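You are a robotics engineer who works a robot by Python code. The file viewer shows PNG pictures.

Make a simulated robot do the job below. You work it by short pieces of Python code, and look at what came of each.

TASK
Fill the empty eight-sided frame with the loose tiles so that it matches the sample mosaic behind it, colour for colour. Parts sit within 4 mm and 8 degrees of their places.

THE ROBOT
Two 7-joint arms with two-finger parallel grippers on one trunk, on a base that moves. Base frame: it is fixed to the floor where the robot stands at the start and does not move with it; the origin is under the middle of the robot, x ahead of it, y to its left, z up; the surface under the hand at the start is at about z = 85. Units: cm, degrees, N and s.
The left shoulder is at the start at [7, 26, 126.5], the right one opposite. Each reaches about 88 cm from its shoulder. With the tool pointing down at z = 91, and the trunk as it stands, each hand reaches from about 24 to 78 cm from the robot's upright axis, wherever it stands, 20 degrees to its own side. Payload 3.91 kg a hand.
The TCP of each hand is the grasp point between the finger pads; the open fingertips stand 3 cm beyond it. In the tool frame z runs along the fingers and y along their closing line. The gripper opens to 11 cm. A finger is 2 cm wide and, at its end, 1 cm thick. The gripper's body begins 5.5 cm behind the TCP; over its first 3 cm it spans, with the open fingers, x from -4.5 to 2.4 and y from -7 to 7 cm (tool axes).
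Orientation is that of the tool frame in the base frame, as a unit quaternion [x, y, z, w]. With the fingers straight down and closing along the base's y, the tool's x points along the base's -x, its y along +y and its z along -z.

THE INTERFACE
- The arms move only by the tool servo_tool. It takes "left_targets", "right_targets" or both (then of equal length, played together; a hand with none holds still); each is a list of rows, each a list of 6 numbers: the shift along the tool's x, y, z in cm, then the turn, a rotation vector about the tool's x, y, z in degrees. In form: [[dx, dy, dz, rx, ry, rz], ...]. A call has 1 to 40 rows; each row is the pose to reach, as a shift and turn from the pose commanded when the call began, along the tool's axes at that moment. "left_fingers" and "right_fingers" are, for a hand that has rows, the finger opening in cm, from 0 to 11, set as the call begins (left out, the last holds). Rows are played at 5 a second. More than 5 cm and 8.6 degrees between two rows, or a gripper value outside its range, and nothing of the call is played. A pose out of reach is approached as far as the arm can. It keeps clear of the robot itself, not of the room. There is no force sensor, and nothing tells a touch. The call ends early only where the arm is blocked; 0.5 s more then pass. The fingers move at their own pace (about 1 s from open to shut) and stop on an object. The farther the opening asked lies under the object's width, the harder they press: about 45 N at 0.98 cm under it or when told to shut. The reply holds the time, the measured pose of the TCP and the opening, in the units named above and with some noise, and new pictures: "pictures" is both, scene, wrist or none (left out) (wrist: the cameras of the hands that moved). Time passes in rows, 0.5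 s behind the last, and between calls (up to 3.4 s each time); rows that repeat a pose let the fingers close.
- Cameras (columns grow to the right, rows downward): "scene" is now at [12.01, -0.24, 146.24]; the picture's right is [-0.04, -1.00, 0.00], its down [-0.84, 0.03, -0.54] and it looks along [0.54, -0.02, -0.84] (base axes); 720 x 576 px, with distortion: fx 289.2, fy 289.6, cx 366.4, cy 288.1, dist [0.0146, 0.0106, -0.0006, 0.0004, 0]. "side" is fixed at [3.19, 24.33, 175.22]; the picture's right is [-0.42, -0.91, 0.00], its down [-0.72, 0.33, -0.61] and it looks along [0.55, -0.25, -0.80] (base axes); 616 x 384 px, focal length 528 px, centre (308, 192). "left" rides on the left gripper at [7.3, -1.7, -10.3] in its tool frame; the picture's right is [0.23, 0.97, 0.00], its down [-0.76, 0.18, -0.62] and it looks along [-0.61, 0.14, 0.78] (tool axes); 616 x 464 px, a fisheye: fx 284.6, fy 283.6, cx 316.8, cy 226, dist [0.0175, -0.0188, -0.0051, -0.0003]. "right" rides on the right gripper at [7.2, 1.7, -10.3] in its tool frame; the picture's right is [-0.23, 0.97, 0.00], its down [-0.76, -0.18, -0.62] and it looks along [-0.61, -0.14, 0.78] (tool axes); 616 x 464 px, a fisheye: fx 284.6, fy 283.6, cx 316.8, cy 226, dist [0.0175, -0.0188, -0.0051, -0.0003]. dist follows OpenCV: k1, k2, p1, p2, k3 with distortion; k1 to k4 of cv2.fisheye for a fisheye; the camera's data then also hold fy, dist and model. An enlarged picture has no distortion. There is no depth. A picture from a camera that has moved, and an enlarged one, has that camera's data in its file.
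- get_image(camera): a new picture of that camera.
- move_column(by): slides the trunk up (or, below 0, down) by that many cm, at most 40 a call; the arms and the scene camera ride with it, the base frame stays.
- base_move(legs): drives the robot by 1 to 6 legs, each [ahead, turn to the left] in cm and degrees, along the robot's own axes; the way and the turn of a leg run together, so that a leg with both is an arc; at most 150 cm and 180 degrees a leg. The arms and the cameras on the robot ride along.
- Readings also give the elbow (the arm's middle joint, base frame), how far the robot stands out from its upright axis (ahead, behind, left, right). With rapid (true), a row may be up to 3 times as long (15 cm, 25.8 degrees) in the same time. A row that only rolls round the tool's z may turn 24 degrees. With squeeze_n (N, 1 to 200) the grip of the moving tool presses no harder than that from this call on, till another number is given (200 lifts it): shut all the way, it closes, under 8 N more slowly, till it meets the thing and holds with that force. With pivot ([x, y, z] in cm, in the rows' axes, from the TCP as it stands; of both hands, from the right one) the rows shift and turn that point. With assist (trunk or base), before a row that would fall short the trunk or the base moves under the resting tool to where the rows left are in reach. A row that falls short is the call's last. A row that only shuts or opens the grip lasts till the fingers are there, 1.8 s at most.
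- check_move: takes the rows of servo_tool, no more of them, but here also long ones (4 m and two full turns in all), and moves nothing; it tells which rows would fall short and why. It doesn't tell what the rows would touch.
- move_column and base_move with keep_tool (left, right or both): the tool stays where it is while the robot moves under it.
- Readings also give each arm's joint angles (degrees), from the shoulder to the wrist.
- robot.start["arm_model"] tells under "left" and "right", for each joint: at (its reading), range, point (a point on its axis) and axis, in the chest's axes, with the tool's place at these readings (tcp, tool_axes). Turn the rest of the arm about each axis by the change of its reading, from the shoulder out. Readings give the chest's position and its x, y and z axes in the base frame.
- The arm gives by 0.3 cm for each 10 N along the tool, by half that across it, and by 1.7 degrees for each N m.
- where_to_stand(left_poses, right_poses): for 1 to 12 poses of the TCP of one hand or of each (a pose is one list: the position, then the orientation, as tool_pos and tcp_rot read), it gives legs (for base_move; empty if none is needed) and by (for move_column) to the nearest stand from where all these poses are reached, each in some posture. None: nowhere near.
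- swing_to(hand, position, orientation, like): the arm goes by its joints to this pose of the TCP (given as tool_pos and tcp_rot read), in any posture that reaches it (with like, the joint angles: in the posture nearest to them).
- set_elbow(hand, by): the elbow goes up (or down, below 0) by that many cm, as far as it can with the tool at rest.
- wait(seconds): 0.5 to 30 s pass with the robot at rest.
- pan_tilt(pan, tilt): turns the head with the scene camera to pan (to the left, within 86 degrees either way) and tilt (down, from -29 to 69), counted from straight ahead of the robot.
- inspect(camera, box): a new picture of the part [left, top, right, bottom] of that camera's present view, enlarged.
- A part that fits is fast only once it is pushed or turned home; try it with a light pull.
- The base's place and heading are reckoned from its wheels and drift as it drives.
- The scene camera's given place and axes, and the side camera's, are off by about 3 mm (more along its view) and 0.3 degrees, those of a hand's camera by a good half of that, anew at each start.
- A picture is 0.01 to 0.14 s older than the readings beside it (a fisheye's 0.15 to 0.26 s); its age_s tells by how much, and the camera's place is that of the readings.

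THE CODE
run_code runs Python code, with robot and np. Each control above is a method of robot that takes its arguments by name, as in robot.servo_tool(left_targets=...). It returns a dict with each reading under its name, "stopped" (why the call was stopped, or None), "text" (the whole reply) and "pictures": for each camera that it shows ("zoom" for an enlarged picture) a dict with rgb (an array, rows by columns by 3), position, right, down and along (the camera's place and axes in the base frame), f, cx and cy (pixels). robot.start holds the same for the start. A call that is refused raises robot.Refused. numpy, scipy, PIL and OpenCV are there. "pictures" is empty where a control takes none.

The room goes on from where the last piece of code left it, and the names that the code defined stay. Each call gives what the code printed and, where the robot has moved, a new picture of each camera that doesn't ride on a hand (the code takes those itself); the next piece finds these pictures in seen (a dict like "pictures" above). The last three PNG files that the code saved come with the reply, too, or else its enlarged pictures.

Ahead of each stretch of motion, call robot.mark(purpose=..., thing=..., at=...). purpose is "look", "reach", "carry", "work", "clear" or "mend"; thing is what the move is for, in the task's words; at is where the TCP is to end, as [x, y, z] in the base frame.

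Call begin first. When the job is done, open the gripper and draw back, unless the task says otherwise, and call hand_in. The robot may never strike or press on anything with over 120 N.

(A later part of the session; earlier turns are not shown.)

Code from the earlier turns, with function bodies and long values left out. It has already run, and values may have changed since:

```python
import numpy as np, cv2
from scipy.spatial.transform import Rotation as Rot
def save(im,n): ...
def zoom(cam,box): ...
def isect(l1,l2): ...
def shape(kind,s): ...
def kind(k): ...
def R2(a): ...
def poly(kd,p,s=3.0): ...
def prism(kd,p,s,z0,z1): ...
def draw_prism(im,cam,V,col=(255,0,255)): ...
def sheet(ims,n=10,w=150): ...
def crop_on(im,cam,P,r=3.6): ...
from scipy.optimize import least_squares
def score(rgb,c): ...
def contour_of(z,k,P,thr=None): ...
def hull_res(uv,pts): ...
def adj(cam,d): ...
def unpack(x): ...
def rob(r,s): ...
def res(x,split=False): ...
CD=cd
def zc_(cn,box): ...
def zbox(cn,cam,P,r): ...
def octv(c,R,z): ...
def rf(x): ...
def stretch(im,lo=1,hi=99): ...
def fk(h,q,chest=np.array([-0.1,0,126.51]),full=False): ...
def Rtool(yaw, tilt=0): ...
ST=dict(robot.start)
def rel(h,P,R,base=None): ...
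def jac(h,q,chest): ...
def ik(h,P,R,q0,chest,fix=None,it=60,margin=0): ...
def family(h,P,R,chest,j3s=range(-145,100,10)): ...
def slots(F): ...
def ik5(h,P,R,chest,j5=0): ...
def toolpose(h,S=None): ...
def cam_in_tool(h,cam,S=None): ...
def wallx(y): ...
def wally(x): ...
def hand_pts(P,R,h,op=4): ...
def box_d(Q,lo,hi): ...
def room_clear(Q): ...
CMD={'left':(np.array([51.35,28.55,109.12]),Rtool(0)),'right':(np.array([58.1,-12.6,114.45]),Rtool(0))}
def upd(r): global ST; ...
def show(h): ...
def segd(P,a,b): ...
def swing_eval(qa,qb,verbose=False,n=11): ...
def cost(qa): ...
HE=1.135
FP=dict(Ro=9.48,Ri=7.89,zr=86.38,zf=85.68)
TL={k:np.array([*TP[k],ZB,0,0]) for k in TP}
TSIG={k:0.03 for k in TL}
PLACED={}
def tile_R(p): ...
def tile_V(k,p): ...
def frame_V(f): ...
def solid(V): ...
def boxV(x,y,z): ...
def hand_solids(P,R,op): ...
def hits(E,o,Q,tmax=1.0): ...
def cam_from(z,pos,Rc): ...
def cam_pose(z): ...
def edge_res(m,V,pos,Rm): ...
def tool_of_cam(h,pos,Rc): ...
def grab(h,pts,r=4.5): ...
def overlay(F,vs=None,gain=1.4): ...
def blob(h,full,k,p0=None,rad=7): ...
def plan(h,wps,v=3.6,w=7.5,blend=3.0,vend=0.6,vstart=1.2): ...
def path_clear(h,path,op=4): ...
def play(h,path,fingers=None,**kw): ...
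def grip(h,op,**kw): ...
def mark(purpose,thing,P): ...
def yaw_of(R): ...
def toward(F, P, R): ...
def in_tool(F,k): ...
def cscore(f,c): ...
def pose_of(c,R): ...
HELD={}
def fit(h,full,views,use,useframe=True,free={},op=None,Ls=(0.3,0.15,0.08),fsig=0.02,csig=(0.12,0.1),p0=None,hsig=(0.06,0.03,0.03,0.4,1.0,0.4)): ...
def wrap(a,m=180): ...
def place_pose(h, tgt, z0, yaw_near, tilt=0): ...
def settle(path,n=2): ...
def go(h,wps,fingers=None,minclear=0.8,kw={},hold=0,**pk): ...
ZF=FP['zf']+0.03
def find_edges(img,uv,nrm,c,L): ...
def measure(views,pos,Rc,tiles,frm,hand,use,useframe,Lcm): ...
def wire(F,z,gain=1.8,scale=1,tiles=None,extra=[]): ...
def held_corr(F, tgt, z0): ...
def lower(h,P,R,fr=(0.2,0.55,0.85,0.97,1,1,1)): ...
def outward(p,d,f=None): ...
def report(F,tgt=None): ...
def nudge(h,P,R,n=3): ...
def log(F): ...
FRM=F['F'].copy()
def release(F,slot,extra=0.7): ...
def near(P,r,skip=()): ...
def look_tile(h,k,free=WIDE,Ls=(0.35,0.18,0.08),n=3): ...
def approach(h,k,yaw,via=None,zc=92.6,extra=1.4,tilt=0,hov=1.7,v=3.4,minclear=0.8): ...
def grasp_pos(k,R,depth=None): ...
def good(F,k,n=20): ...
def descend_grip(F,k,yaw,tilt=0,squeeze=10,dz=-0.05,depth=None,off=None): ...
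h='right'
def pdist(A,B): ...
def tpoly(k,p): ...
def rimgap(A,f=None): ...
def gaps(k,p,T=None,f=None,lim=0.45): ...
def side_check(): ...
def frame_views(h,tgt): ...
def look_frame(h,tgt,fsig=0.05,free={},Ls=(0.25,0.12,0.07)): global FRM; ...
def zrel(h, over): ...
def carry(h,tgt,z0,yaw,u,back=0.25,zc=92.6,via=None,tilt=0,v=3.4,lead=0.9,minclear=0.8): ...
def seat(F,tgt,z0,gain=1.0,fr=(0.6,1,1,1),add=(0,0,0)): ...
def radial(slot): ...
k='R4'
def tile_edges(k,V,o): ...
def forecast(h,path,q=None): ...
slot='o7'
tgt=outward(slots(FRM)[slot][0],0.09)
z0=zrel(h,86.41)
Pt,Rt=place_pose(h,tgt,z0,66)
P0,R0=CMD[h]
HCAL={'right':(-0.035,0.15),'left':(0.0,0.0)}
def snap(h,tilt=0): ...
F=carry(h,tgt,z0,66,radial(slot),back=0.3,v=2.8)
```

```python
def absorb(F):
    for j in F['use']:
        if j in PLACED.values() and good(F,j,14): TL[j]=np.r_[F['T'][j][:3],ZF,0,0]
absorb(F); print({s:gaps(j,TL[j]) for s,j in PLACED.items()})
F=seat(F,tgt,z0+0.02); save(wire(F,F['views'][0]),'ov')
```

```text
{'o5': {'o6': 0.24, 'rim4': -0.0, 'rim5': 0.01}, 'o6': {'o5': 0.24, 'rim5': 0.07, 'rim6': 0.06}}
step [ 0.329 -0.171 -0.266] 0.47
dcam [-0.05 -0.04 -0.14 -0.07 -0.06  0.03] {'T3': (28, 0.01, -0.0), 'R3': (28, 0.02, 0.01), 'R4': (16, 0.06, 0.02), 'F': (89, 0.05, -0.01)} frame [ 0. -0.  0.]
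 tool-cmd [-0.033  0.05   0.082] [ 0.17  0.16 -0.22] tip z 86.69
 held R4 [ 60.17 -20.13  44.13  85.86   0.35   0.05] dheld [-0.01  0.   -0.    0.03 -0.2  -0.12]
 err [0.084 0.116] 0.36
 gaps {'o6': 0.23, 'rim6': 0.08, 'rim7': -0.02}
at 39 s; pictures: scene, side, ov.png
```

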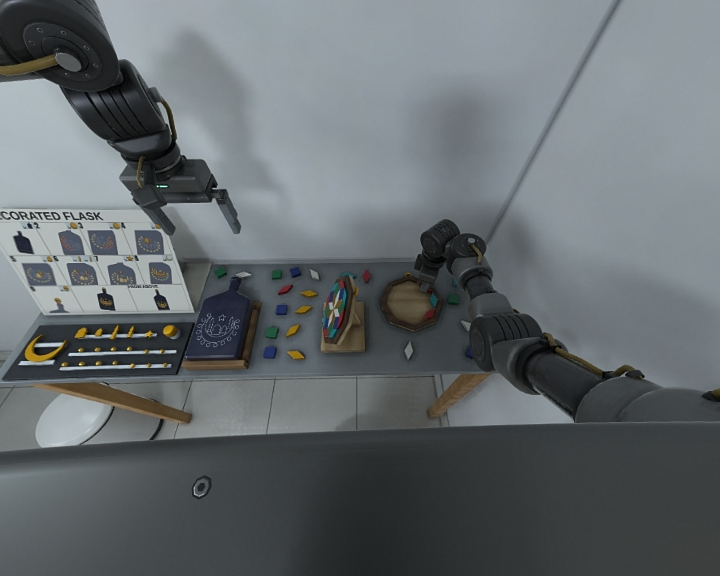

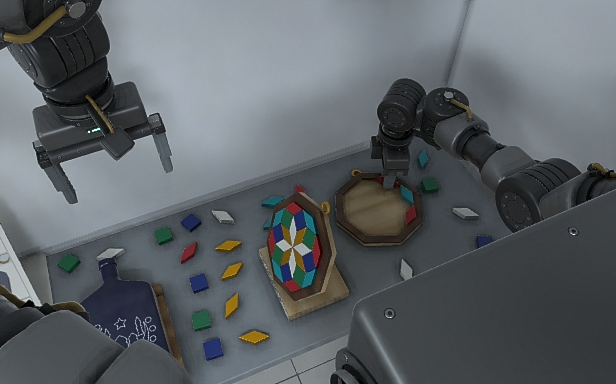

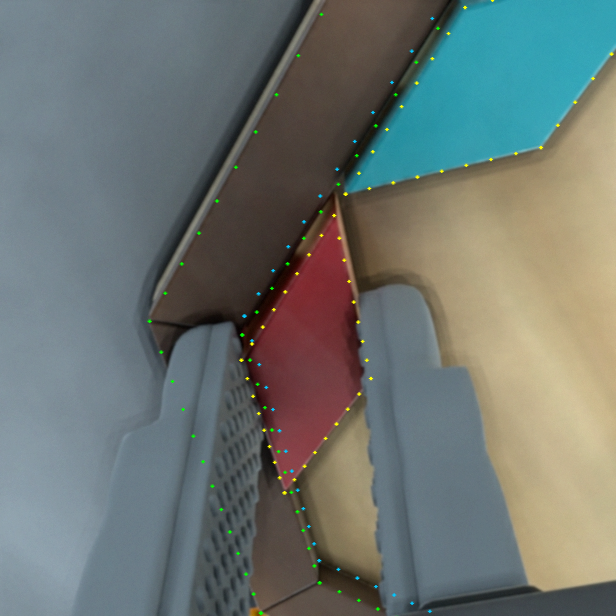

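```python
F=seat(F,tgt,F['T'][k][3],fr=(1,1,1)); save(wire(F,F['views'][0]),'ov')
```

```text
step [-0.084 -0.116  0.   ] -0.36
dcam [ 0.03 -0.09 -0.03 -0.04  0.02 -0.11] {'T3': (28, 0.01, 0.0), 'R3': (28, 0.02, 0.01), 'R4': (16, 0.06, 0.0), 'F': (80, 0.05, -0.0)} frame [ 0.    -0.     0.004]
 tool-cmd [-0.043  0.061  0.07 ] [0.18 0.14 0.18] tip z 86.67
 held R4 [ 60.07 -20.24  44.15  85.85   0.36   0.03] dheld [-0.01  0.   -0.    0.03 -0.21 -0.11]
 err [-0.01   0.008] 0.39
 gaps {'o6': 0.19, 'rim6': 0.01, 'rim7': 0.02}
at 40 s; pictures: scene, side, ov.png
```

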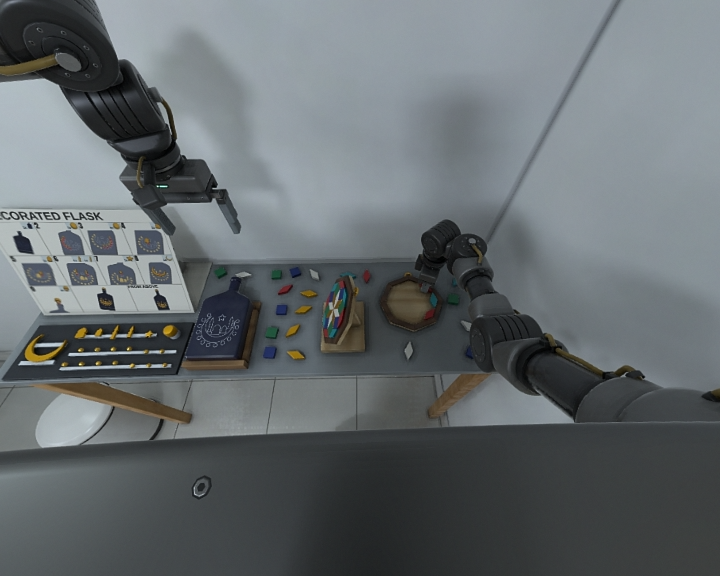

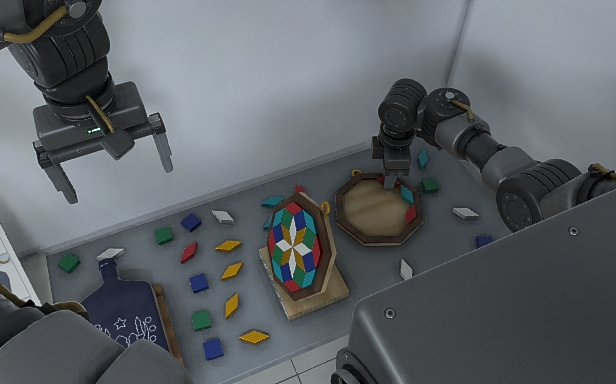

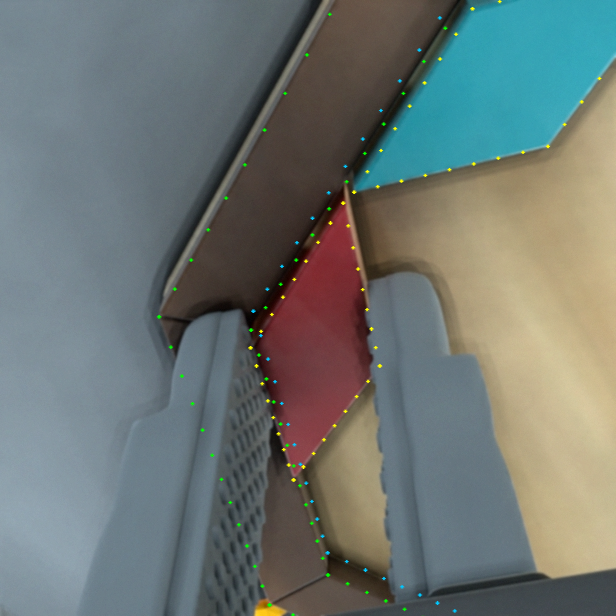

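```python
_pc=path_clear
def path_clear(h,path,op=4):
    c=_pc(h,path,op); fc=forecast(h,path); el=np.array([f[2][3] for f in fc]); j5=np.array([f[2][4] for f in fc])
    c['elbow']=round(float((el[:,1]-7.0-wally(el[:,0])).min()),1); c['j5']=round(float(min((j5[:,1]-5.5-wally(j5[:,0])).min(),(wallx(j5[:,1])-j5[:,0]-5.5).min())),1)
    Q=np.concatenate([np.linspace(a,b,7) for a,b in zip(el,j5)]); rc=room_clear(Q); c['fore']=round(min(rc['sample'],rc['card'])-6,1)
    global LASTQ; LASTQ=fc[-1][0]
    return c
def held_corr(F,tgt,z0):
    h=F['h']; k=HELD[h][0]; p=F['T'][k]; dth=wrap(tgt[2]-p[2],90 if kind(k)=='sq' else 180); dth=np.sign(dth)*max(abs(dth)-0.3,0)
    Rz=Rot.from_euler('z',dth,degrees=True); P,R=CMD[h]; arm=F['tool'][0]-[p[0],p[1],p[3]]
    return P+np.array([tgt[0]-p[0],tgt[1]-p[1],z0-p[3]])+(Rz.apply(arm)-arm),Rz*R
absorb(F); release(F,slot)
k='T4'; F=approach(h,k,-15.1); print(LASTQ.round())
F=descend_grip(F,k,-15.1,dz=-0.04); snap(h); save(overlay(F,[0]),'ov')
```

```text
t 43.6 right [ 63.   -31.27  90.28] err [ 0.02 -0.25  0.02] [0.26 0.2  0.17] open 3.49 q [37.5, 3.4, 4.6, 48.7, -2.5, -86.5, 11.8] elbow [32.77, -28.59, 113.94] chest [0.08, 0.03, 142.37] out [67.8, 28.4, 54.6, 37.2]
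dcam [-0.02 -0.01 -0.26 -0.01 -0.01  0.  ] {'T4': (42, 0.02, -0.01), 'G4': (56, 0.03, 0.03)} frame [0. 0. 0.]
 tool-cmd [-0.018 -0.091 -0.252] [0.27 0.22 0.2 ] tip z 87.01
 tile moved [-0.1   0.03 -0.21]
[ 37.   3.   4.  49.  -3. -87.  12.]
t 46.1 right [ 63.07 -30.95  88.76] err [ 0.17 -0.06 -0.01] [-0.   -0.09  0.11] open 2.01 q [38.0, 3.4, 3.5, 45.1, -1.9, -82.9, 12.4] elbow [32.88, -28.23, 114.63] chest [0.07, 0.02, 142.36] out [67.8, 28.4, 54.5, 37.0]
dcam [ 0.02 -0.05 -0.24 -0.01 -0.01 -0.  ] {'T4': (29, 0.02, -0.01), 'G4': (56, 0.03, 0.03)} frame [0. 0. 0.]
 tool-cmd [ 0.107 -0.024 -0.219] [ 0.03 -0.02  0.22] tip z 85.55
 in hand [0.149 0.008 3.148] [-22.72   0.19   0.29] depth 0.46
at 46 s; pictures: scene, side, ov.png
```

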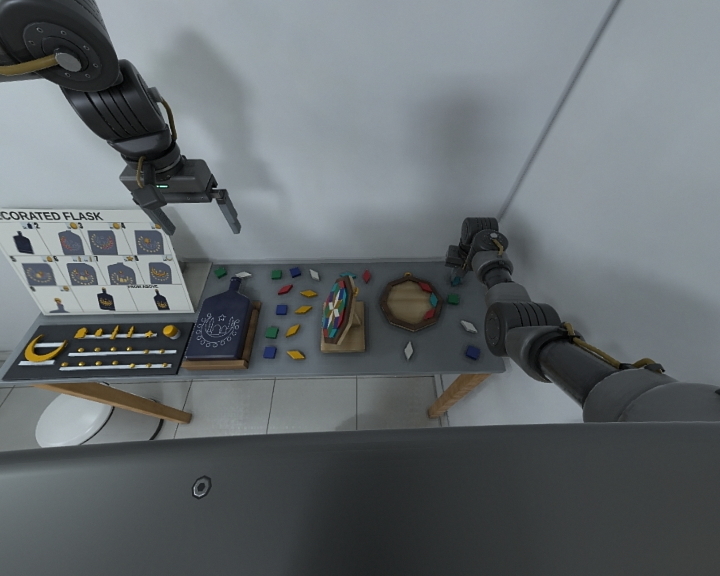

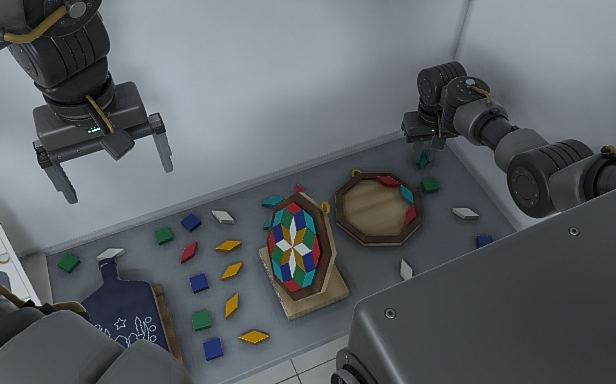

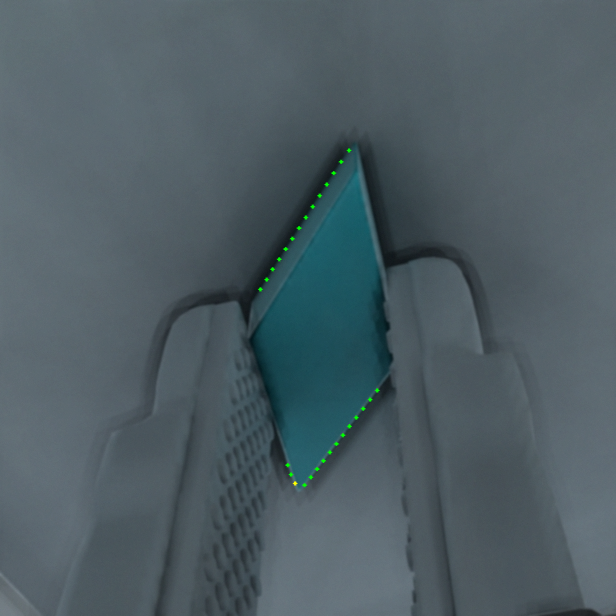

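```python
HCAL['right']=(-0.02,0.05); snap(h)
def sane(F,tgt,back,tol=0.25):
    k=HELD[F['h']][0]; e=np.linalg.norm(F['T'][k][:2]-tgt[:2]); st=F['stat']
    return good(F,k,12) and e<back+tol and np.abs(F['dcam'][:3]).max()<0.4 and np.abs(F['dheld'][:3]).max()<0.1 and all(v[1]<0.25 for v in st.values() if v[0]>8)
slot='o0'; tgt=outward(slots(FRM)[slot][0],0.085); z0=zrel(h,86.41)+0.03
F=carry(h,tgt,z0,-68,radial(slot)+[0,-0.25],back=0.3); absorb(F); print(LASTQ.round())
if sane(F,tgt,0.3): F=seat(F,tgt,z0)
save(np.hstack([wire(F,F['views'][0]),overlay(F,[1,2])]),'ov')
```

```text
t 49.4 right [ 61.98 -15.48  89.7 ] err [ 0.04  0.06 -0.16] [ 0.09 -0.06 -0.03] open 1.97 q [38.1, -10.2, -8.1, 45.1, 26.9, -83.6, 54.7] elbow [32.47, -18.84, 114.93] chest [0.09, 0.02, 142.36] out [68.1, 28.4, 54.6, 32.6]
dcam [ 0.06  0.23  0.02 -0.16  0.14 -0.22] {'R4': (5, 0.02, 0.02), 'T3': (49, 0.11, 0.09), 'T4': (28, 0.01, -0.01), 'F': (152, 0.1, -0.02)} frame [0.    0.    0.009]
 tool-cmd [ 0.021  0.221 -0.087] [-0.12  0.11 -0.12] tip z 86.77
 held T4 [ 61.9  -15.21 -91.41  86.05  -0.05   0.08] dheld [-0.02  0.01  0.   -0.05  0.05  0.06]
 err [-0.265  0.284] -0.18
 gaps {'rim0': 0.15, 'rim7': 0.37}
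[ 38. -10.  -8.  46.  27. -84.  55.]
step [ 0.265 -0.284 -0.208] 0.0
dcam [ 0.14  0.13 -0.07 -0.22  0.11 -0.23] {'R4': (3, 0.05, 0.04), 'T3': (51, 0.09, 0.09), 'T4': (28, 0.03, -0.03), 'F': (156, 0.12, -0.02)} frame [0.    0.    0.008]
 tool-cmd [-0.046  0.257  0.001] [-0.06  0.1  -0.18] tip z 86.65
 held T4 [ 62.1  -15.45 -91.58  85.93   0.04   0.02] dheld [-0.01  0.02  0.01 -0.11  0.07  0.17]
 err [-0.065  0.044] -0.35
 gaps {'o7': 0.25, 'rim0': 0.05, 'rim7': 0.09}
at 50 s; pictures: scene, side, ov.png
```

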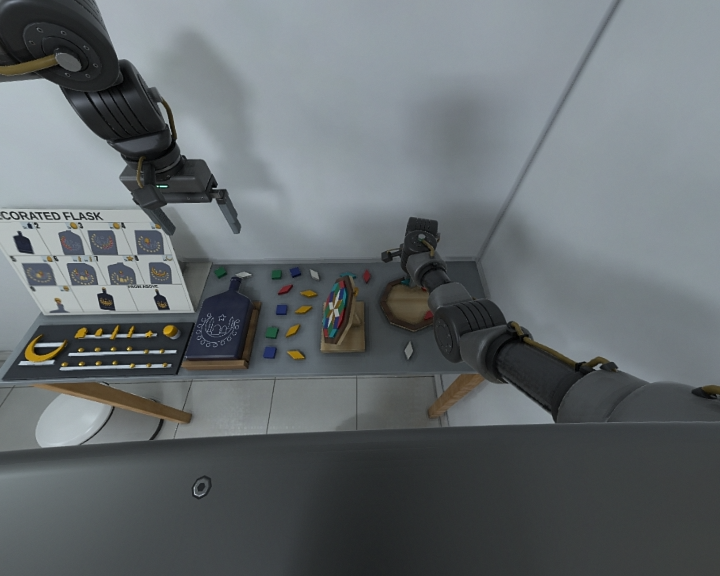

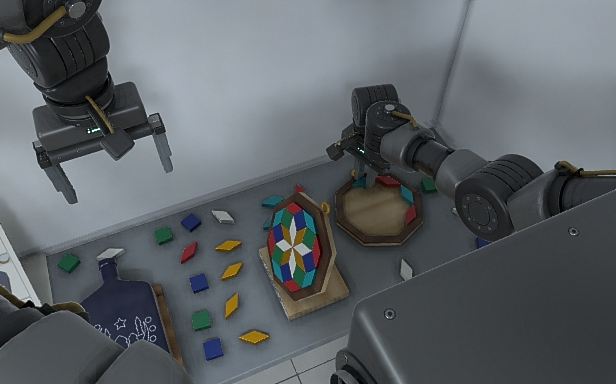

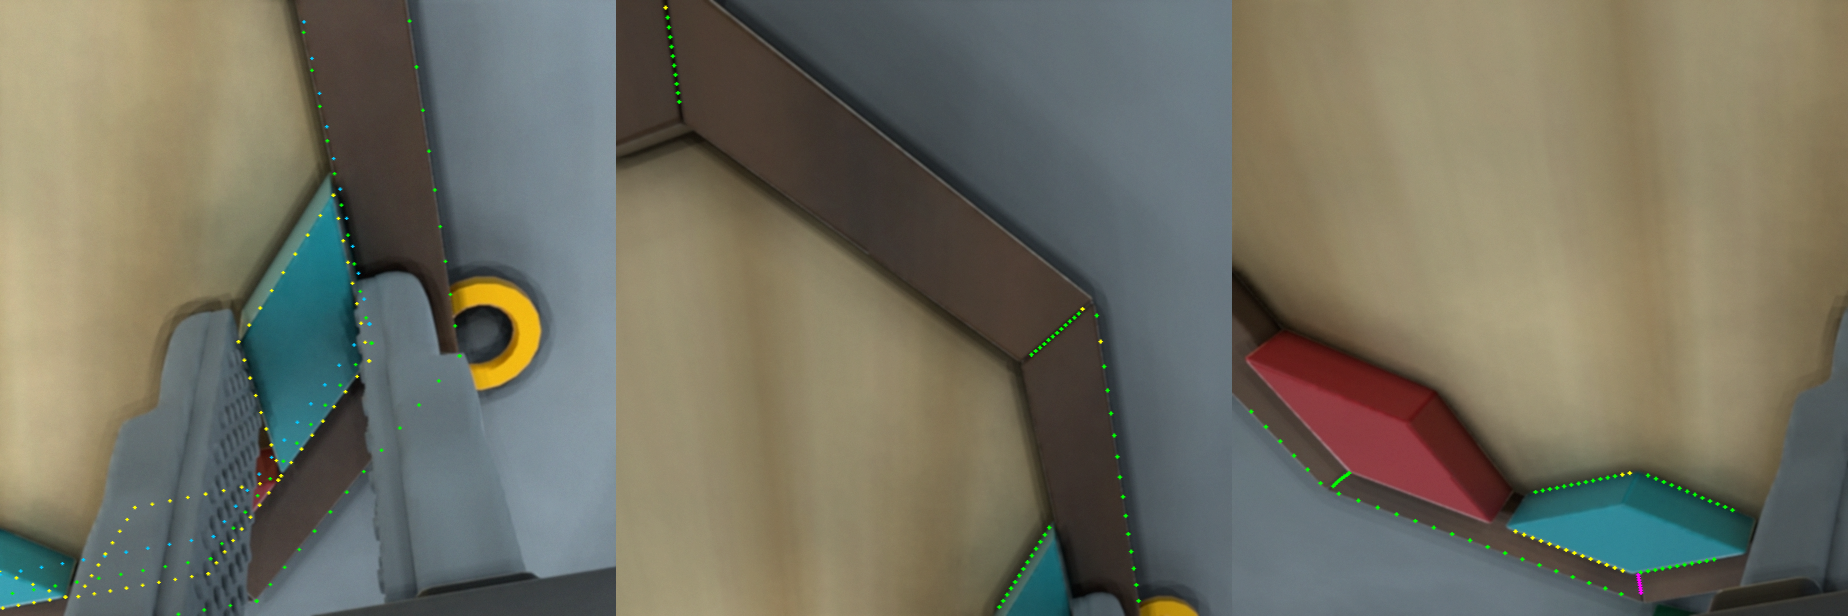

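```python
FITS=[]
_log=log
def log(F): _log(F); FITS.append({k:v for k,v in F.items() if k not in('views','full')}|{'held':HELD.get(F['h']),'rd':cam_pose(F['full'])})
log(F)
F=seat(F,outward(slots(FRM)[slot][0],0.095),F['T'][k][3],fr=(1,1,1)); save(wire(F,F['views'][0]),'ov')
```

```text
step [ 0.075 -0.044  0.   ] 0.05
dcam [ 0.11  0.15 -0.07 -0.21  0.12 -0.14] {'R4': (3, 0.04, 0.03), 'T3': (52, 0.1, 0.1), 'T4': (28, 0.03, -0.03), 'F': (157, 0.12, -0.02)} frame [0.    0.    0.006]
 tool-cmd [-0.105  0.278  0.001] [-0.03  0.15 -0.18] tip z 86.65
 held T4 [ 62.11 -15.47 -91.54  85.93   0.07   0.06] dheld [-0.01  0.02  0.01 -0.11  0.06  0.18]
 err [-0.063  0.024] -0.31
 gaps {'o7': 0.23, 'rim0': 0.05, 'rim7': 0.07}
at 51 s; pictures: scene, side, ov.png
```

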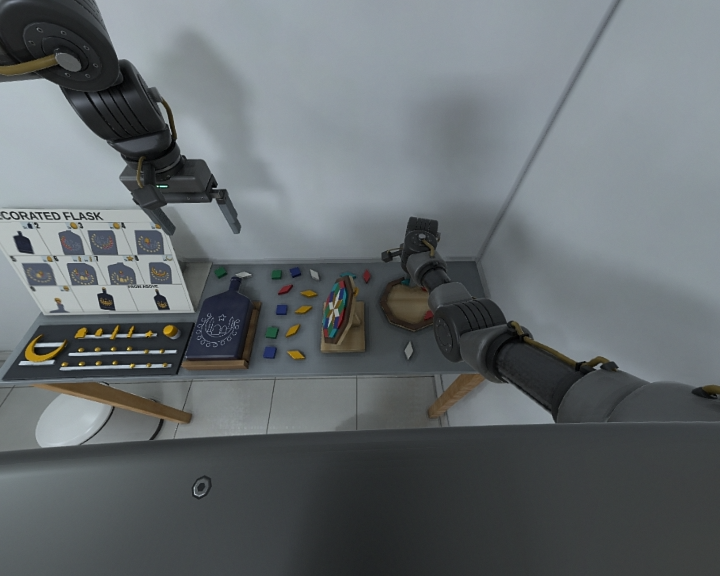

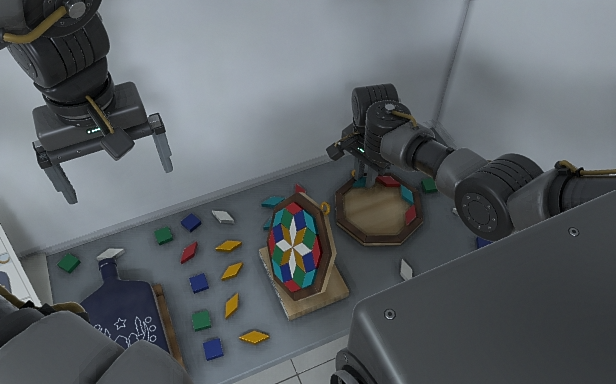

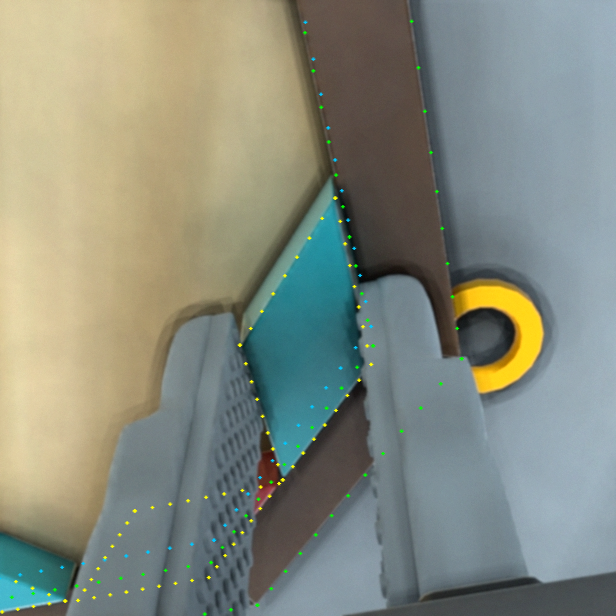

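```python
absorb(F); release(F,slot)
k='B4'; F=approach(h,k,-29.4,zc=92.3)
F=descend_grip(F,k,-29.4,dz=0.0); snap(h); o1=overlay(F,[0])
slot='q6'; tgt=outward(slots(FRM)[slot][0],0.07); ZTT=ZF+HE+0.033; z0=zrel(h,ZTT); print(z0,gaps(k,tgt))
Fs,zs_=side_check(); save(wire(Fs,zs_,gain=1.3,scale=1.5),'side'); save(o1,'ov')
```

```text
t 54.6 right [ 38.86 -30.51  89.93] err [-0.13 -0.03 -0.33] [ 0.08 -0.14  0.08] open 4.29 q [-2.4, 5.2, -2.0, 106.4, 20.7, -104.6, 11.4] elbow [8.44, -29.1, 104.14] chest [0.07, 0.01, 142.36] out [56.6, 28.4, 54.5, 36.6]
dcam [ 0.17 -0.08 -0.15 -0.   -0.04  0.  ] {'B4': (56, 0.14, 0.02), 'W4': (9, 0.02, 0.01)} frame [0. 0. 0.]
 tool-cmd [ 0.046  0.052 -0.289] [ 0.09 -0.17  0.15] tip z 86.97
 tile moved [ 0.11  0.1  -0.23]
t 57.1 right [ 39.09 -30.52  88.9 ] err [ 0.04 -0.08  0.05] [ 0.11 -0.06 -0.21] open 2.86 q [-2.4, 4.4, -1.5, 104.1, 21.0, -102.4, 11.1] elbow [8.53, -28.68, 104.74] chest [0.06, 0.02, 142.36] out [56.6, 28.4, 54.5, 36.5]
dcam [ 0.11  0.03  0.03  0.   -0.02  0.01] {'B4': (28, 0.03, 0.01)} frame [0. 0. 0.]
 tool-cmd [-0.061 -0.01  -0.163] [ 0.22 -0.18 -0.2 ] tip z 85.69
 in hand [ 0.064 -0.023  3.28 ] [ 0.2  -0.11 -0.05] depth 0.32
86.15015140943778 {'o6': 0.09, 'o7': 0.1, 'rim6': 0.05}
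at 57 s; pictures: scene, side, side.png, ov.png
```

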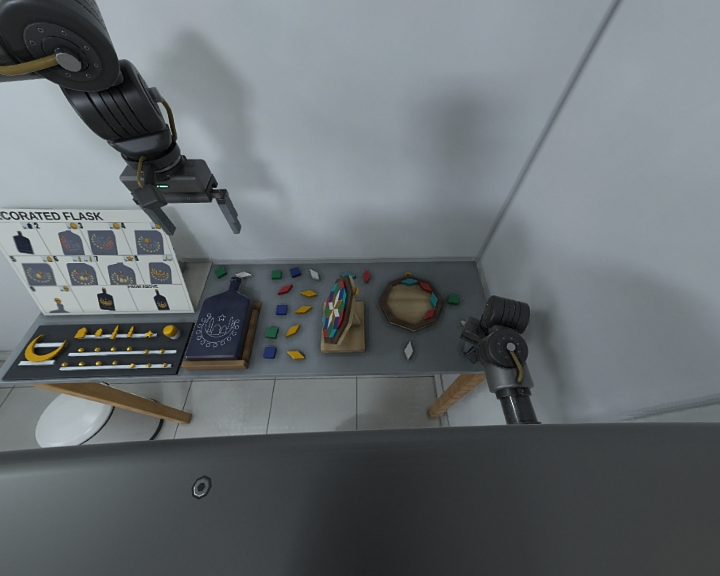

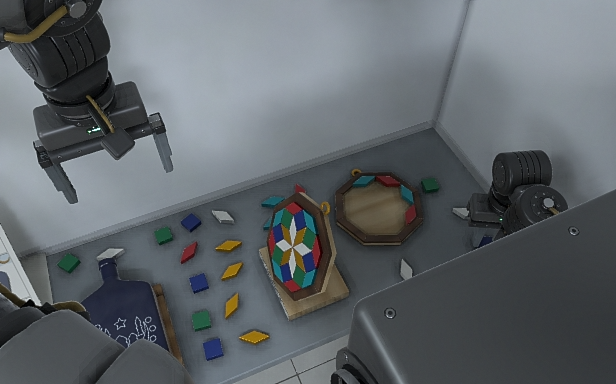

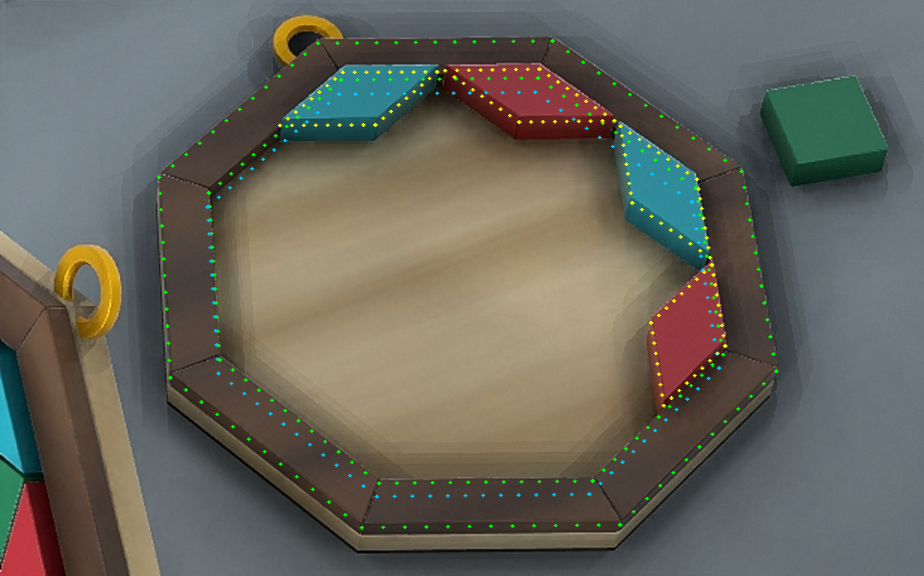

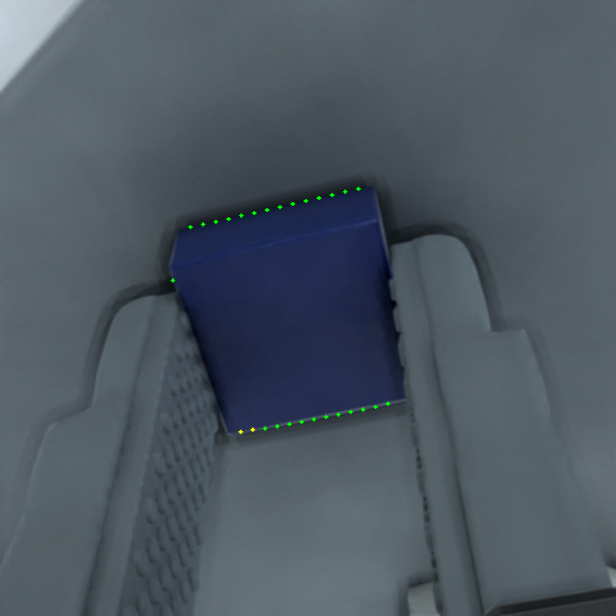

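```python
def shot_fixed(cn,pts,r=5.0):
    full=robot.get_image(camera=cn)['pictures'][cn]; views=[]
    for P in pts:
        z=zoom(cn,zbox(cn,full,P,r)); z['img']=z['rgb'].astype(np.float32); views.append(z)
    c=adj(full,CD[cn]); return dict(cn=cn,views=views,p0=cam_pose(c),csig=(0.003,0.002) if cn=='side' else (0.15,0.1))
def multi(shots,use,free={},fsig=0.1,fpsig=(0.001,0.001,0.001),Ls=(0.25,0.12,0.08),skip=()):
    global ZF
    Ro0,zr0,ZF0=FP['Ro'],FP['zr'],ZF; ns=len(shots)
    sig=np.r_[fsig,fsig,fsig*6,fpsig]
    for s in shots: sig=np.r_[sig,[s['csig'][0]]*3,[s['csig'][1]]*3]
    for k in use: s_=TSIG[k]; sig=np.r_[sig,free.get(k,[s_,s_,s_*15,0.002,0.02,0.02])]
    x=np.zeros(len(sig)); o0=6+6*ns
    def un(x):
        FP['Ro']=Ro0+x[3]; FP['zr']=zr0+x[4]; T={k:v for k,v in TL.items() if k not in skip}
        for i,k in enumerate(use): T[k]=TL[k]+x[o0+6*i:o0+6*i+6]+([0,0,0,x[5],0,0] if k in PLACED.values() else 0)
        return FRM+x[:3],T,[(s['p0'][0]+x[6+6*i:9+6*i],Rot.from_rotvec(np.radians(x[9+6*i:12+6*i]))*s['p0'][1]) for i,s in enumerate(shots)]
    for Lcm in Ls:
        f,T,cp=un(x); rs=max(Lcm/5,0.012)
        Ms=[[m for m in s['M'] if m['k'] in use or m['k']=='F'] if 'M' in s else measure(s['views'],*c,T,f,s.get('hand',[]),use,True,Lcm) for s,c in zip(shots,cp)]
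        def rf(x,raw=False):
            f,T,cp=un(x); VV={k:tile_V(k,T[k]) for k in use}; VV['F']=frame_V(f); o=[]
            for M,(pos,Rc) in zip(Ms,cp): Rm=Rc.as_matrix(); o.append([edge_res(m,VV[m['k']],pos,Rm) for m in M])
            if raw: return o
            return np.r_[rob(np.concatenate(sum(o,[])),rs)/0.025,x/sig]
        s=least_squares(rf,x,x_scale=sig,max_nfev=10); x=s.x
    f,T,cp=un(x); o=rf(x,True); sd=np.sqrt(np.diag(np.linalg.inv(s.jac.T@s.jac))); FP['Ro'],FP['zr']=Ro0,zr0
    Fs=[dict(pos=c[0],Rc=c[1],F=f,T=T,M=M,res=r,views=sh.get('views'),use=use) for sh,c,M,r in zip(shots,cp,Ms,o)]
    stat={}
    for k in list(use)+['F']:
        rr=[r for M,rs_ in zip(Ms,o) for m,r in zip(M,rs_) if m['k']==k]
        if rr: rr=np.concatenate(rr); stat[k]=(len(rr),round(float(np.median(np.abs(rr)))*10,2),round(float(np.median(rr))*10,2))
    return dict(F=f,T=T,fp=x[3:6],fpsd=sd[3:6],Fs=Fs,stat=stat,x=x,use=use,sd={k:sd[o0+6*i:o0+6*i+6] for i,k in enumerate(use)})
def quad(): return [np.r_[FRM[:2]+[a,b],86.3] for a in(-4.2,4.2) for b in(-4.2,4.2)]
sh=[shot_fixed('side',quad()),shot_fixed('scene',quad()+[[56,-28.5,85.5],[40,-13,85.5],[65.5,-2.2,85.5]])]
use=list(PLACED.values())+['G4','W3','R2']
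G=multi(sh,use,free={j:[.1,.1,1,.002,.02,.02] for j in PLACED.values()},fpsig=(0.05,0.05,0.05))
print((G['F']-FRM).round(3),G['fp'].round(3),G['fpsd'].round(3),G['stat']); print(G['x'][6:18].round(2))
for s,j in PLACED.items(): print(s,gaps(j,G['T'][j],G['T'],G['F']),(G['T'][j][:3]-slots(G['F'])[s][0]).round(2))
save(np.vstack([overlay(G['Fs'][0],[0,2]).__getitem__(slice(0,384)),overlay(G['Fs'][1],[0,2])[:579,:1232]]),'ov')
```

```text
[ 0.116 -0.094 -0.007] [-0.02   0.032  0.119] [0.007 0.032 0.03 ] {'R3': (83, 0.07, 0.04), 'T3': (111, 0.03, 0.02), 'R4': (112, 0.04, 0.04), 'T4': (112, 0.04, 0.02), 'G4': (56, 0.07, 0.03), 'W3': (56, 0.09, 0.09), 'R2': (56, 0.03, -0.0), 'F': (342, 0.09, -0.02)}
[-0.    0.   -0.    0.    0.   -0.    0.01 -0.07 -0.16 -0.   -0.06  0.04]
o5 {'o6': 0.25, 'rim4': -0.02, 'rim5': 0.01} [  -0.11   -0.03 -360.3 ]
o6 {'o5': 0.25, 'o7': 0.2, 'rim5': 0.09, 'rim6': 0.11} [  -0.01    0.01 -359.65]
o7 {'o6': 0.2, 'o0': 0.14, 'rim6': 0.06, 'rim7': 0.07} [   0.02   -0.03 -359.96]
o0 {'o7': 0.14, 'rim0': 0.08, 'rim7': 0.06} [   0.02   -0.03 -180.03]
at 57 s; pictures: ov.png
```

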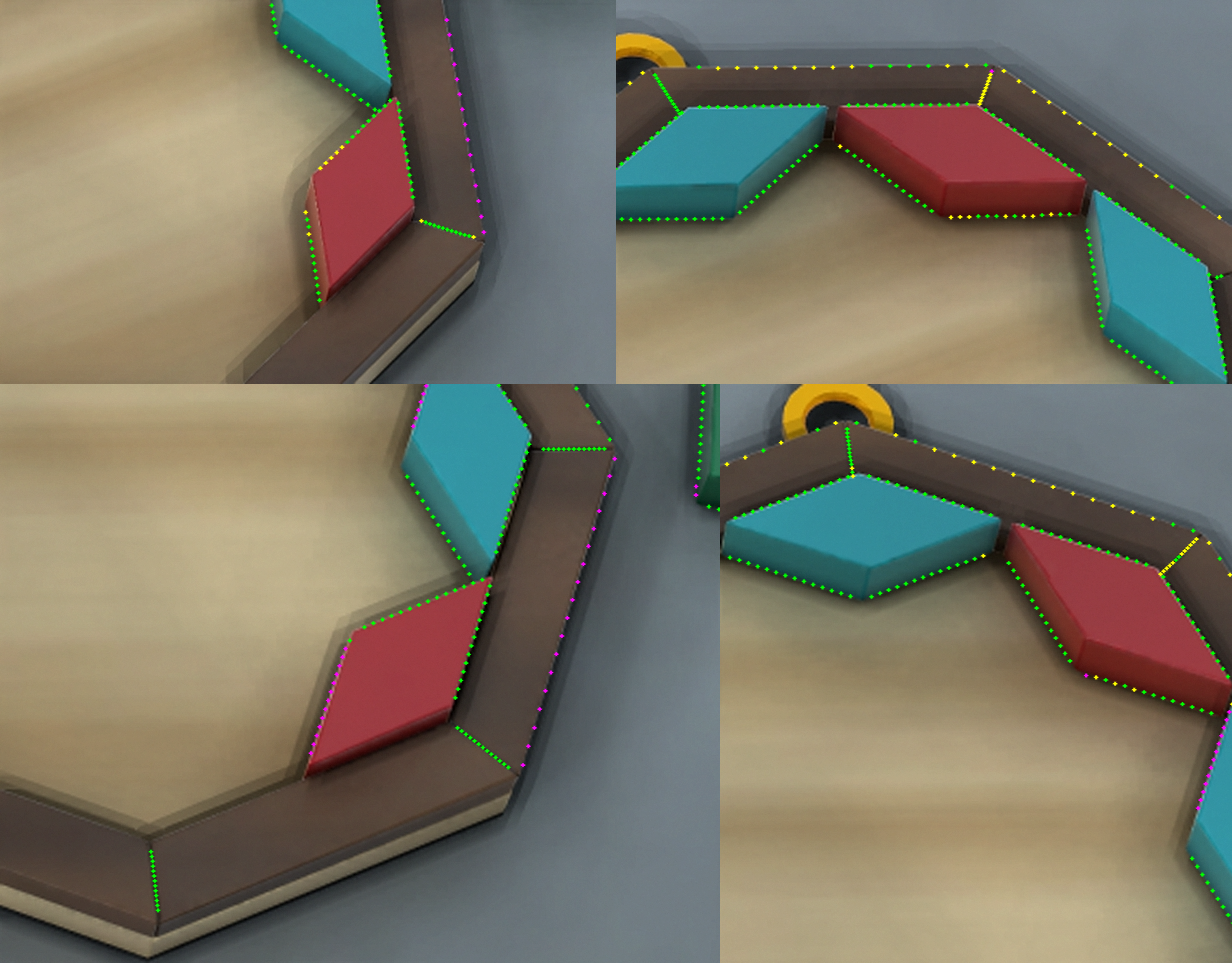

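```python
FRM=G['F'].copy(); ZF=85.82; FP['zf']=85.79; FP['zr']=86.40; FP['Ro']=9.46
for j in PLACED.values(): TL[j]=np.r_[G['T'][j][:3],ZF,0,0]
ZTT=ZF+HE+0.033
tgt=outward(slots(FRM)[slot][0],0.04); z0=zrel(h,ZTT); print(z0,gaps(k,tgt))
F=carry(h,tgt,z0,-24,radial(slot),back=0.35,zc=92.3); print(LASTQ.round())
save(np.hstack([wire(F,F['views'][0]),overlay(F,[1,2])]),'ov')
_,vx=grab(h,[np.r_[TL[j][:2],86.5] for j in PLACED.values()]+[[50,-10,86.4],[57,-8,86.4],[47,-16,86.4]],r=4.2)
hs=dict(views=vx+F['views'],p0=(F['pos'],F['Rc']),csig=(0.15,0.15),hand=hand_solids(*F['tool'],2.91))
TL[k]=F['T'][k].copy()
for s_,Fs_ in zip(sh,G['Fs']): s_['M']=Fs_['M']
G2=multi(sh+[hs],use,free={j:[.1,.1,1,.002,.02,.02] for j in PLACED.values()},fpsig=(0.05,0.05,0.05),Ls=(0.15,0.08))
print((G2['F']-FRM).round(3),G2['fp'].round(3),G2['fpsd'].round(3),G2['stat']); print(G2['x'][6:24].round(2))
for s,j in PLACED.items(): print(s,gaps(j,G2['T'][j],G2['T'],G2['F']),(G2['T'][j][:3]-slots(G2['F'])[s][0]).round(2))
for i,Fs_ in enumerate(G2['Fs']): print(i,[(m['c'],m['a'],round(float(np.median(r))*10,2)) for m,r in zip(Fs_['M'],Fs_['res']) if m['k']=='F' and len(r)>4])
```

```text
86.26015140943777 {'o6': 0.04, 'o7': 0.09, 'rim6': 0.08}
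t 60.4 right [ 57.27 -19.81  90.44] err [-0.05  0.12 -0.02] [ 0.06 -0.25  0.25] open 2.86 q [26.5, -3.4, -9.9, 68.2, 15.9, -94.8, 18.2] elbow [26.63, -23.29, 109.83] chest [0.09, 0.02, 142.36] out [62.1, 28.4, 54.5, 32.3]
dcam [ 0.03 -0.01  0.    0.03 -0.22  0.07] {'T3': (32, 0.02, -0.02), 'R4': (17, 0.01, 0.0), 'T4': (44, 0.02, -0.0), 'R3': (42, 0.03, -0.03), 'B4': (28, 0.02, 0.02), 'F': (180, 0.08, 0.01)} frame [-0.001 -0.    -0.004]
 tool-cmd [-0.018  0.209 -0.015] [ 0.07 -0.4   0.23] tip z 87.44
 held B4 [ 57.26 -19.71 -23.42  86.6   -0.09  -0.64] dheld [-0.    0.01 -0.01  0.06 -0.28 -0.09]
 err [-0.12   0.544] 0.32
 gaps {'o7': 0.41}
[ 27.  -3. -10.  68.  16. -95.  18.]
[-0.018  0.004 -0.013] [ 0.004  0.036 -0.001] [0.006 0.014 0.014] {'R3': (125, 0.06, 0.01), 'T3': (143, 0.03, 0.01), 'R4': (129, 0.05, 0.04), 'T4': (157, 0.04, 0.01), 'G4': (112, 0.11, 0.05), 'W3': (56, 0.09, 0.09), 'R2': (98, 0.05, 0.0), 'F': (551, 0.11, -0.01)}
[-0.   -0.   -0.   -0.    0.   -0.   -0.04 -0.08 -0.17  0.01 -0.1   0.04  0.    0.04  0.05 -0.13  0.07 -0.07]
o5 {'o6': 0.25, 'rim4': 0.0, 'rim5': 0.01} [  -0.08   -0.04 -360.33]
o6 {'o5': 0.25, 'o7': 0.2, 'rim5': 0.09, 'rim6': 0.09} [   0.01    0.   -359.64]
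o7 {'o6': 0.2, 'o0': 0.14, 'rim6': 0.04, 'rim7': 0.03} [   0.05   -0.04 -359.91]
o0 {'o7': 0.14, 'rim0': 0.06, 'rim7': 0.03} [   0.05   -0.04 -180.05]
0 [('Fo', 0, 0.01), ('Fm', 0, 0.02), ('Fm', 1, -0.04), ('Fm', 2, -0.06), ('Fm', 3, -0.09), ('Fm', 4, -0.04), ('Fo', 5, 0.4), ('Fm', 5, 0.07), ('Fo', 6, -0.23), ('Fo', 7, -0.18), ('Fm', 7, 0.3)]
1 [('Fo', 0, 0.18), ('Fo', 0, -0.16), ('Fm', 0, -0.02), ('Fo', 1, 0.36), ('Fm', 1, -0.05), ('Fm', 2, -0.01), ('Fm', 3, -0.04), ('Fm', 4, 0.09), ('Fo', 5, 0.34), ('Fm', 5, -0.04), ('Fo', 6, -0.08), ('Fm', 6, 0.06), ('Fo', 7, -0.22), ('Fm', 7, 0.28)]
2 [('Fo', 0, -0.09), ('Fo', 0, -0.22), ('Fm', 0, 0.17), ('Fo', 1, -0.41), ('Fm', 1, -0.19), ('Fo', 2, -0.01), ('Fm', 2, -0.03), ('Fm', 3, 0.08), ('Fo', 4, 0.11), ('Fm', 4, -0.17), ('Fm', 4, -0.05), ('Fo', 5, 0.14), ('Fo', 5, 0.17), ('Fm', 5, -0.08), ('Fo', 6, -0.18), ('Fm', 6, 0.03), ('Fm', 7, 0.16)]
at 60 s; pictures: scene, side, ov.png
```

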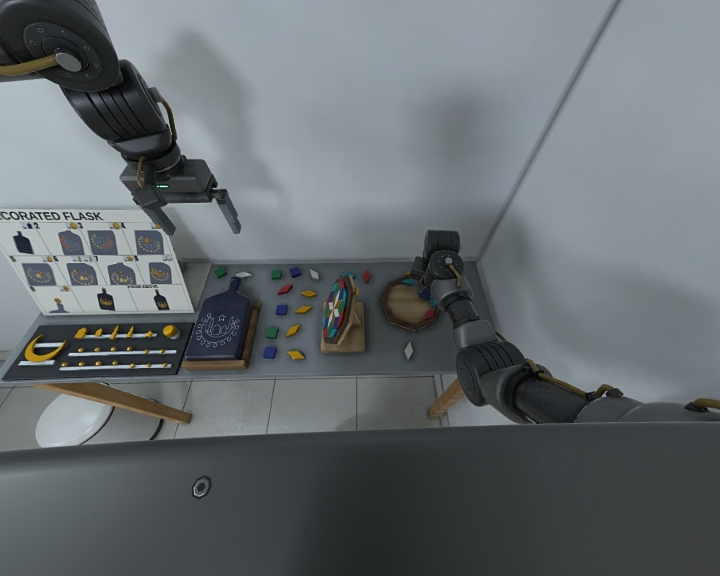

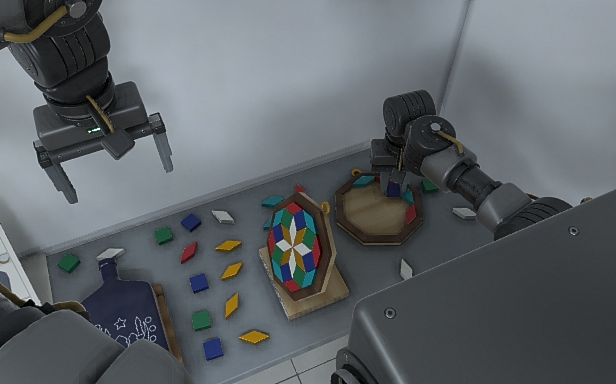

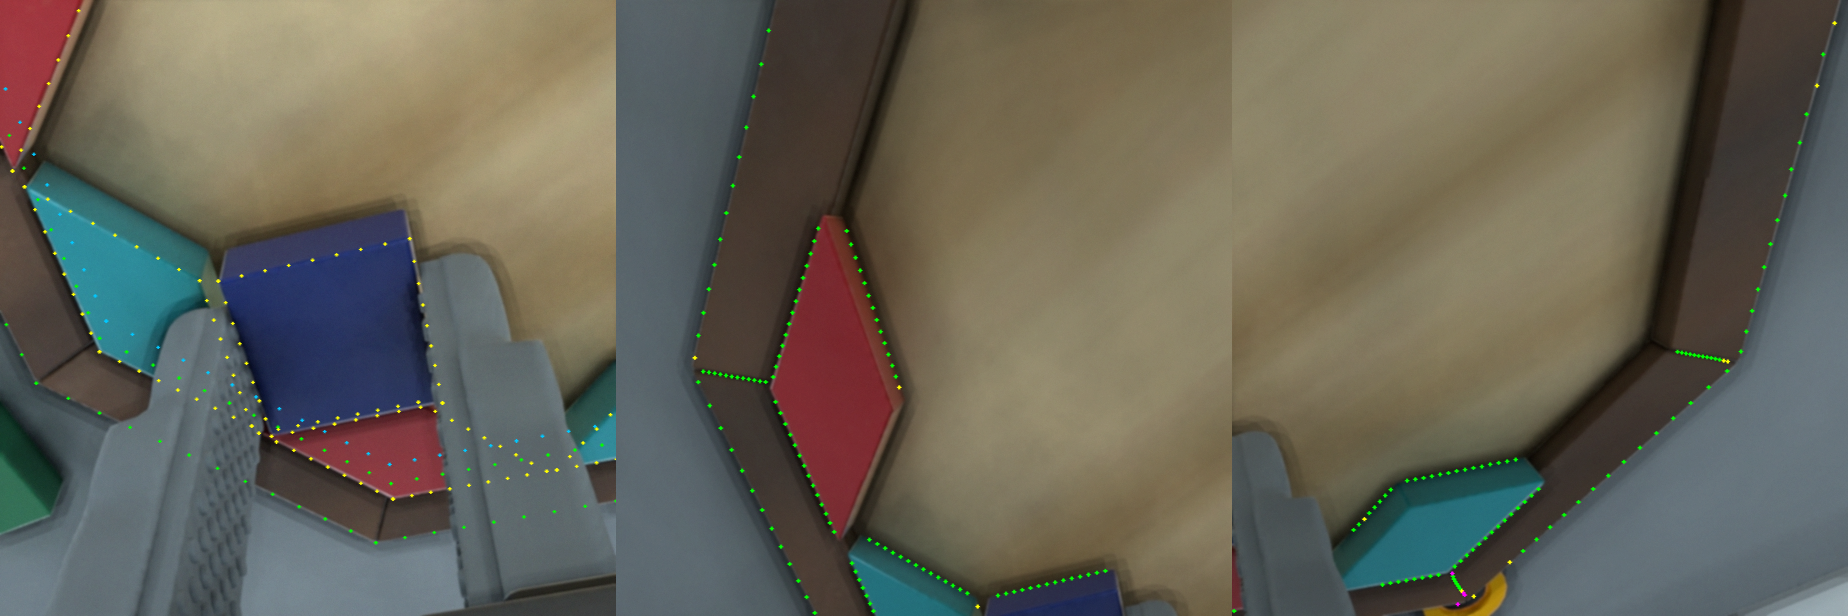

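```python
FRM=G2['F'].copy(); FP['zr']=86.43; FP['Ro']=9.465; FP['Ri']=7.885
for j in PLACED.values(): TL[j]=np.r_[G2['T'][j][:3],ZF,0,0]; TSIG[j]=0.02
F=look_frame(h,tgt); tgt=outward(slots(FRM)[slot][0],0.055); report(F,tgt); print(gaps(k,tgt))
F=seat(F,tgt,z0); save(wire(F,F['views'][0],scale=1.3),'ov')
```

```text
dcam [ 0.01 -0.01  0.04  0.04 -0.21  0.06] {'T3': (32, 0.01, -0.0), 'R4': (17, 0.01, 0.0), 'T4': (45, 0.03, 0.02), 'R3': (42, 0.02, -0.02), 'B4': (28, 0.02, 0.02), 'F': (181, 0.08, 0.0)} frame [-0.    -0.    -0.002]
 tool-cmd [-0.037  0.212  0.02 ] [ 0.08 -0.39  0.23] tip z 87.48
 held B4 [ 57.24 -19.71 -23.43  86.64  -0.08  -0.62] dheld [-0.    0.   -0.01  0.05 -0.27 -0.09]
 err [-0.125  0.557] 0.32
{'o6': 0.02, 'o7': 0.11, 'rim6': 0.05}
step [ 0.125 -0.557 -0.377] -0.02
dcam [-0.09  0.07  0.09  0.13 -0.15 -0.06] {'T3': (31, 0.01, -0.01), 'R4': (15, 0.01, 0.01), 'T4': (50, 0.04, 0.03), 'R3': (42, 0.02, -0.02), 'B4': (28, 0.02, 0.02), 'F': (179, 0.06, -0.0)} frame [-0.     0.     0.002]
 tool-cmd [-0.034  0.204  0.046] [ 0.13 -0.37  0.33] tip z 87.13
 held B4 [ 57.36 -20.28 -23.31  86.29   0.    -0.54] dheld [ 0.   -0.01 -0.01  0.05 -0.21 -0.13]
 err [-0.005 -0.014] 0.44
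 gaps {'o6': 0.02, 'o7': 0.1, 'rim6': 0.04}
at 61 s; pictures: scene, side, ov.png
```

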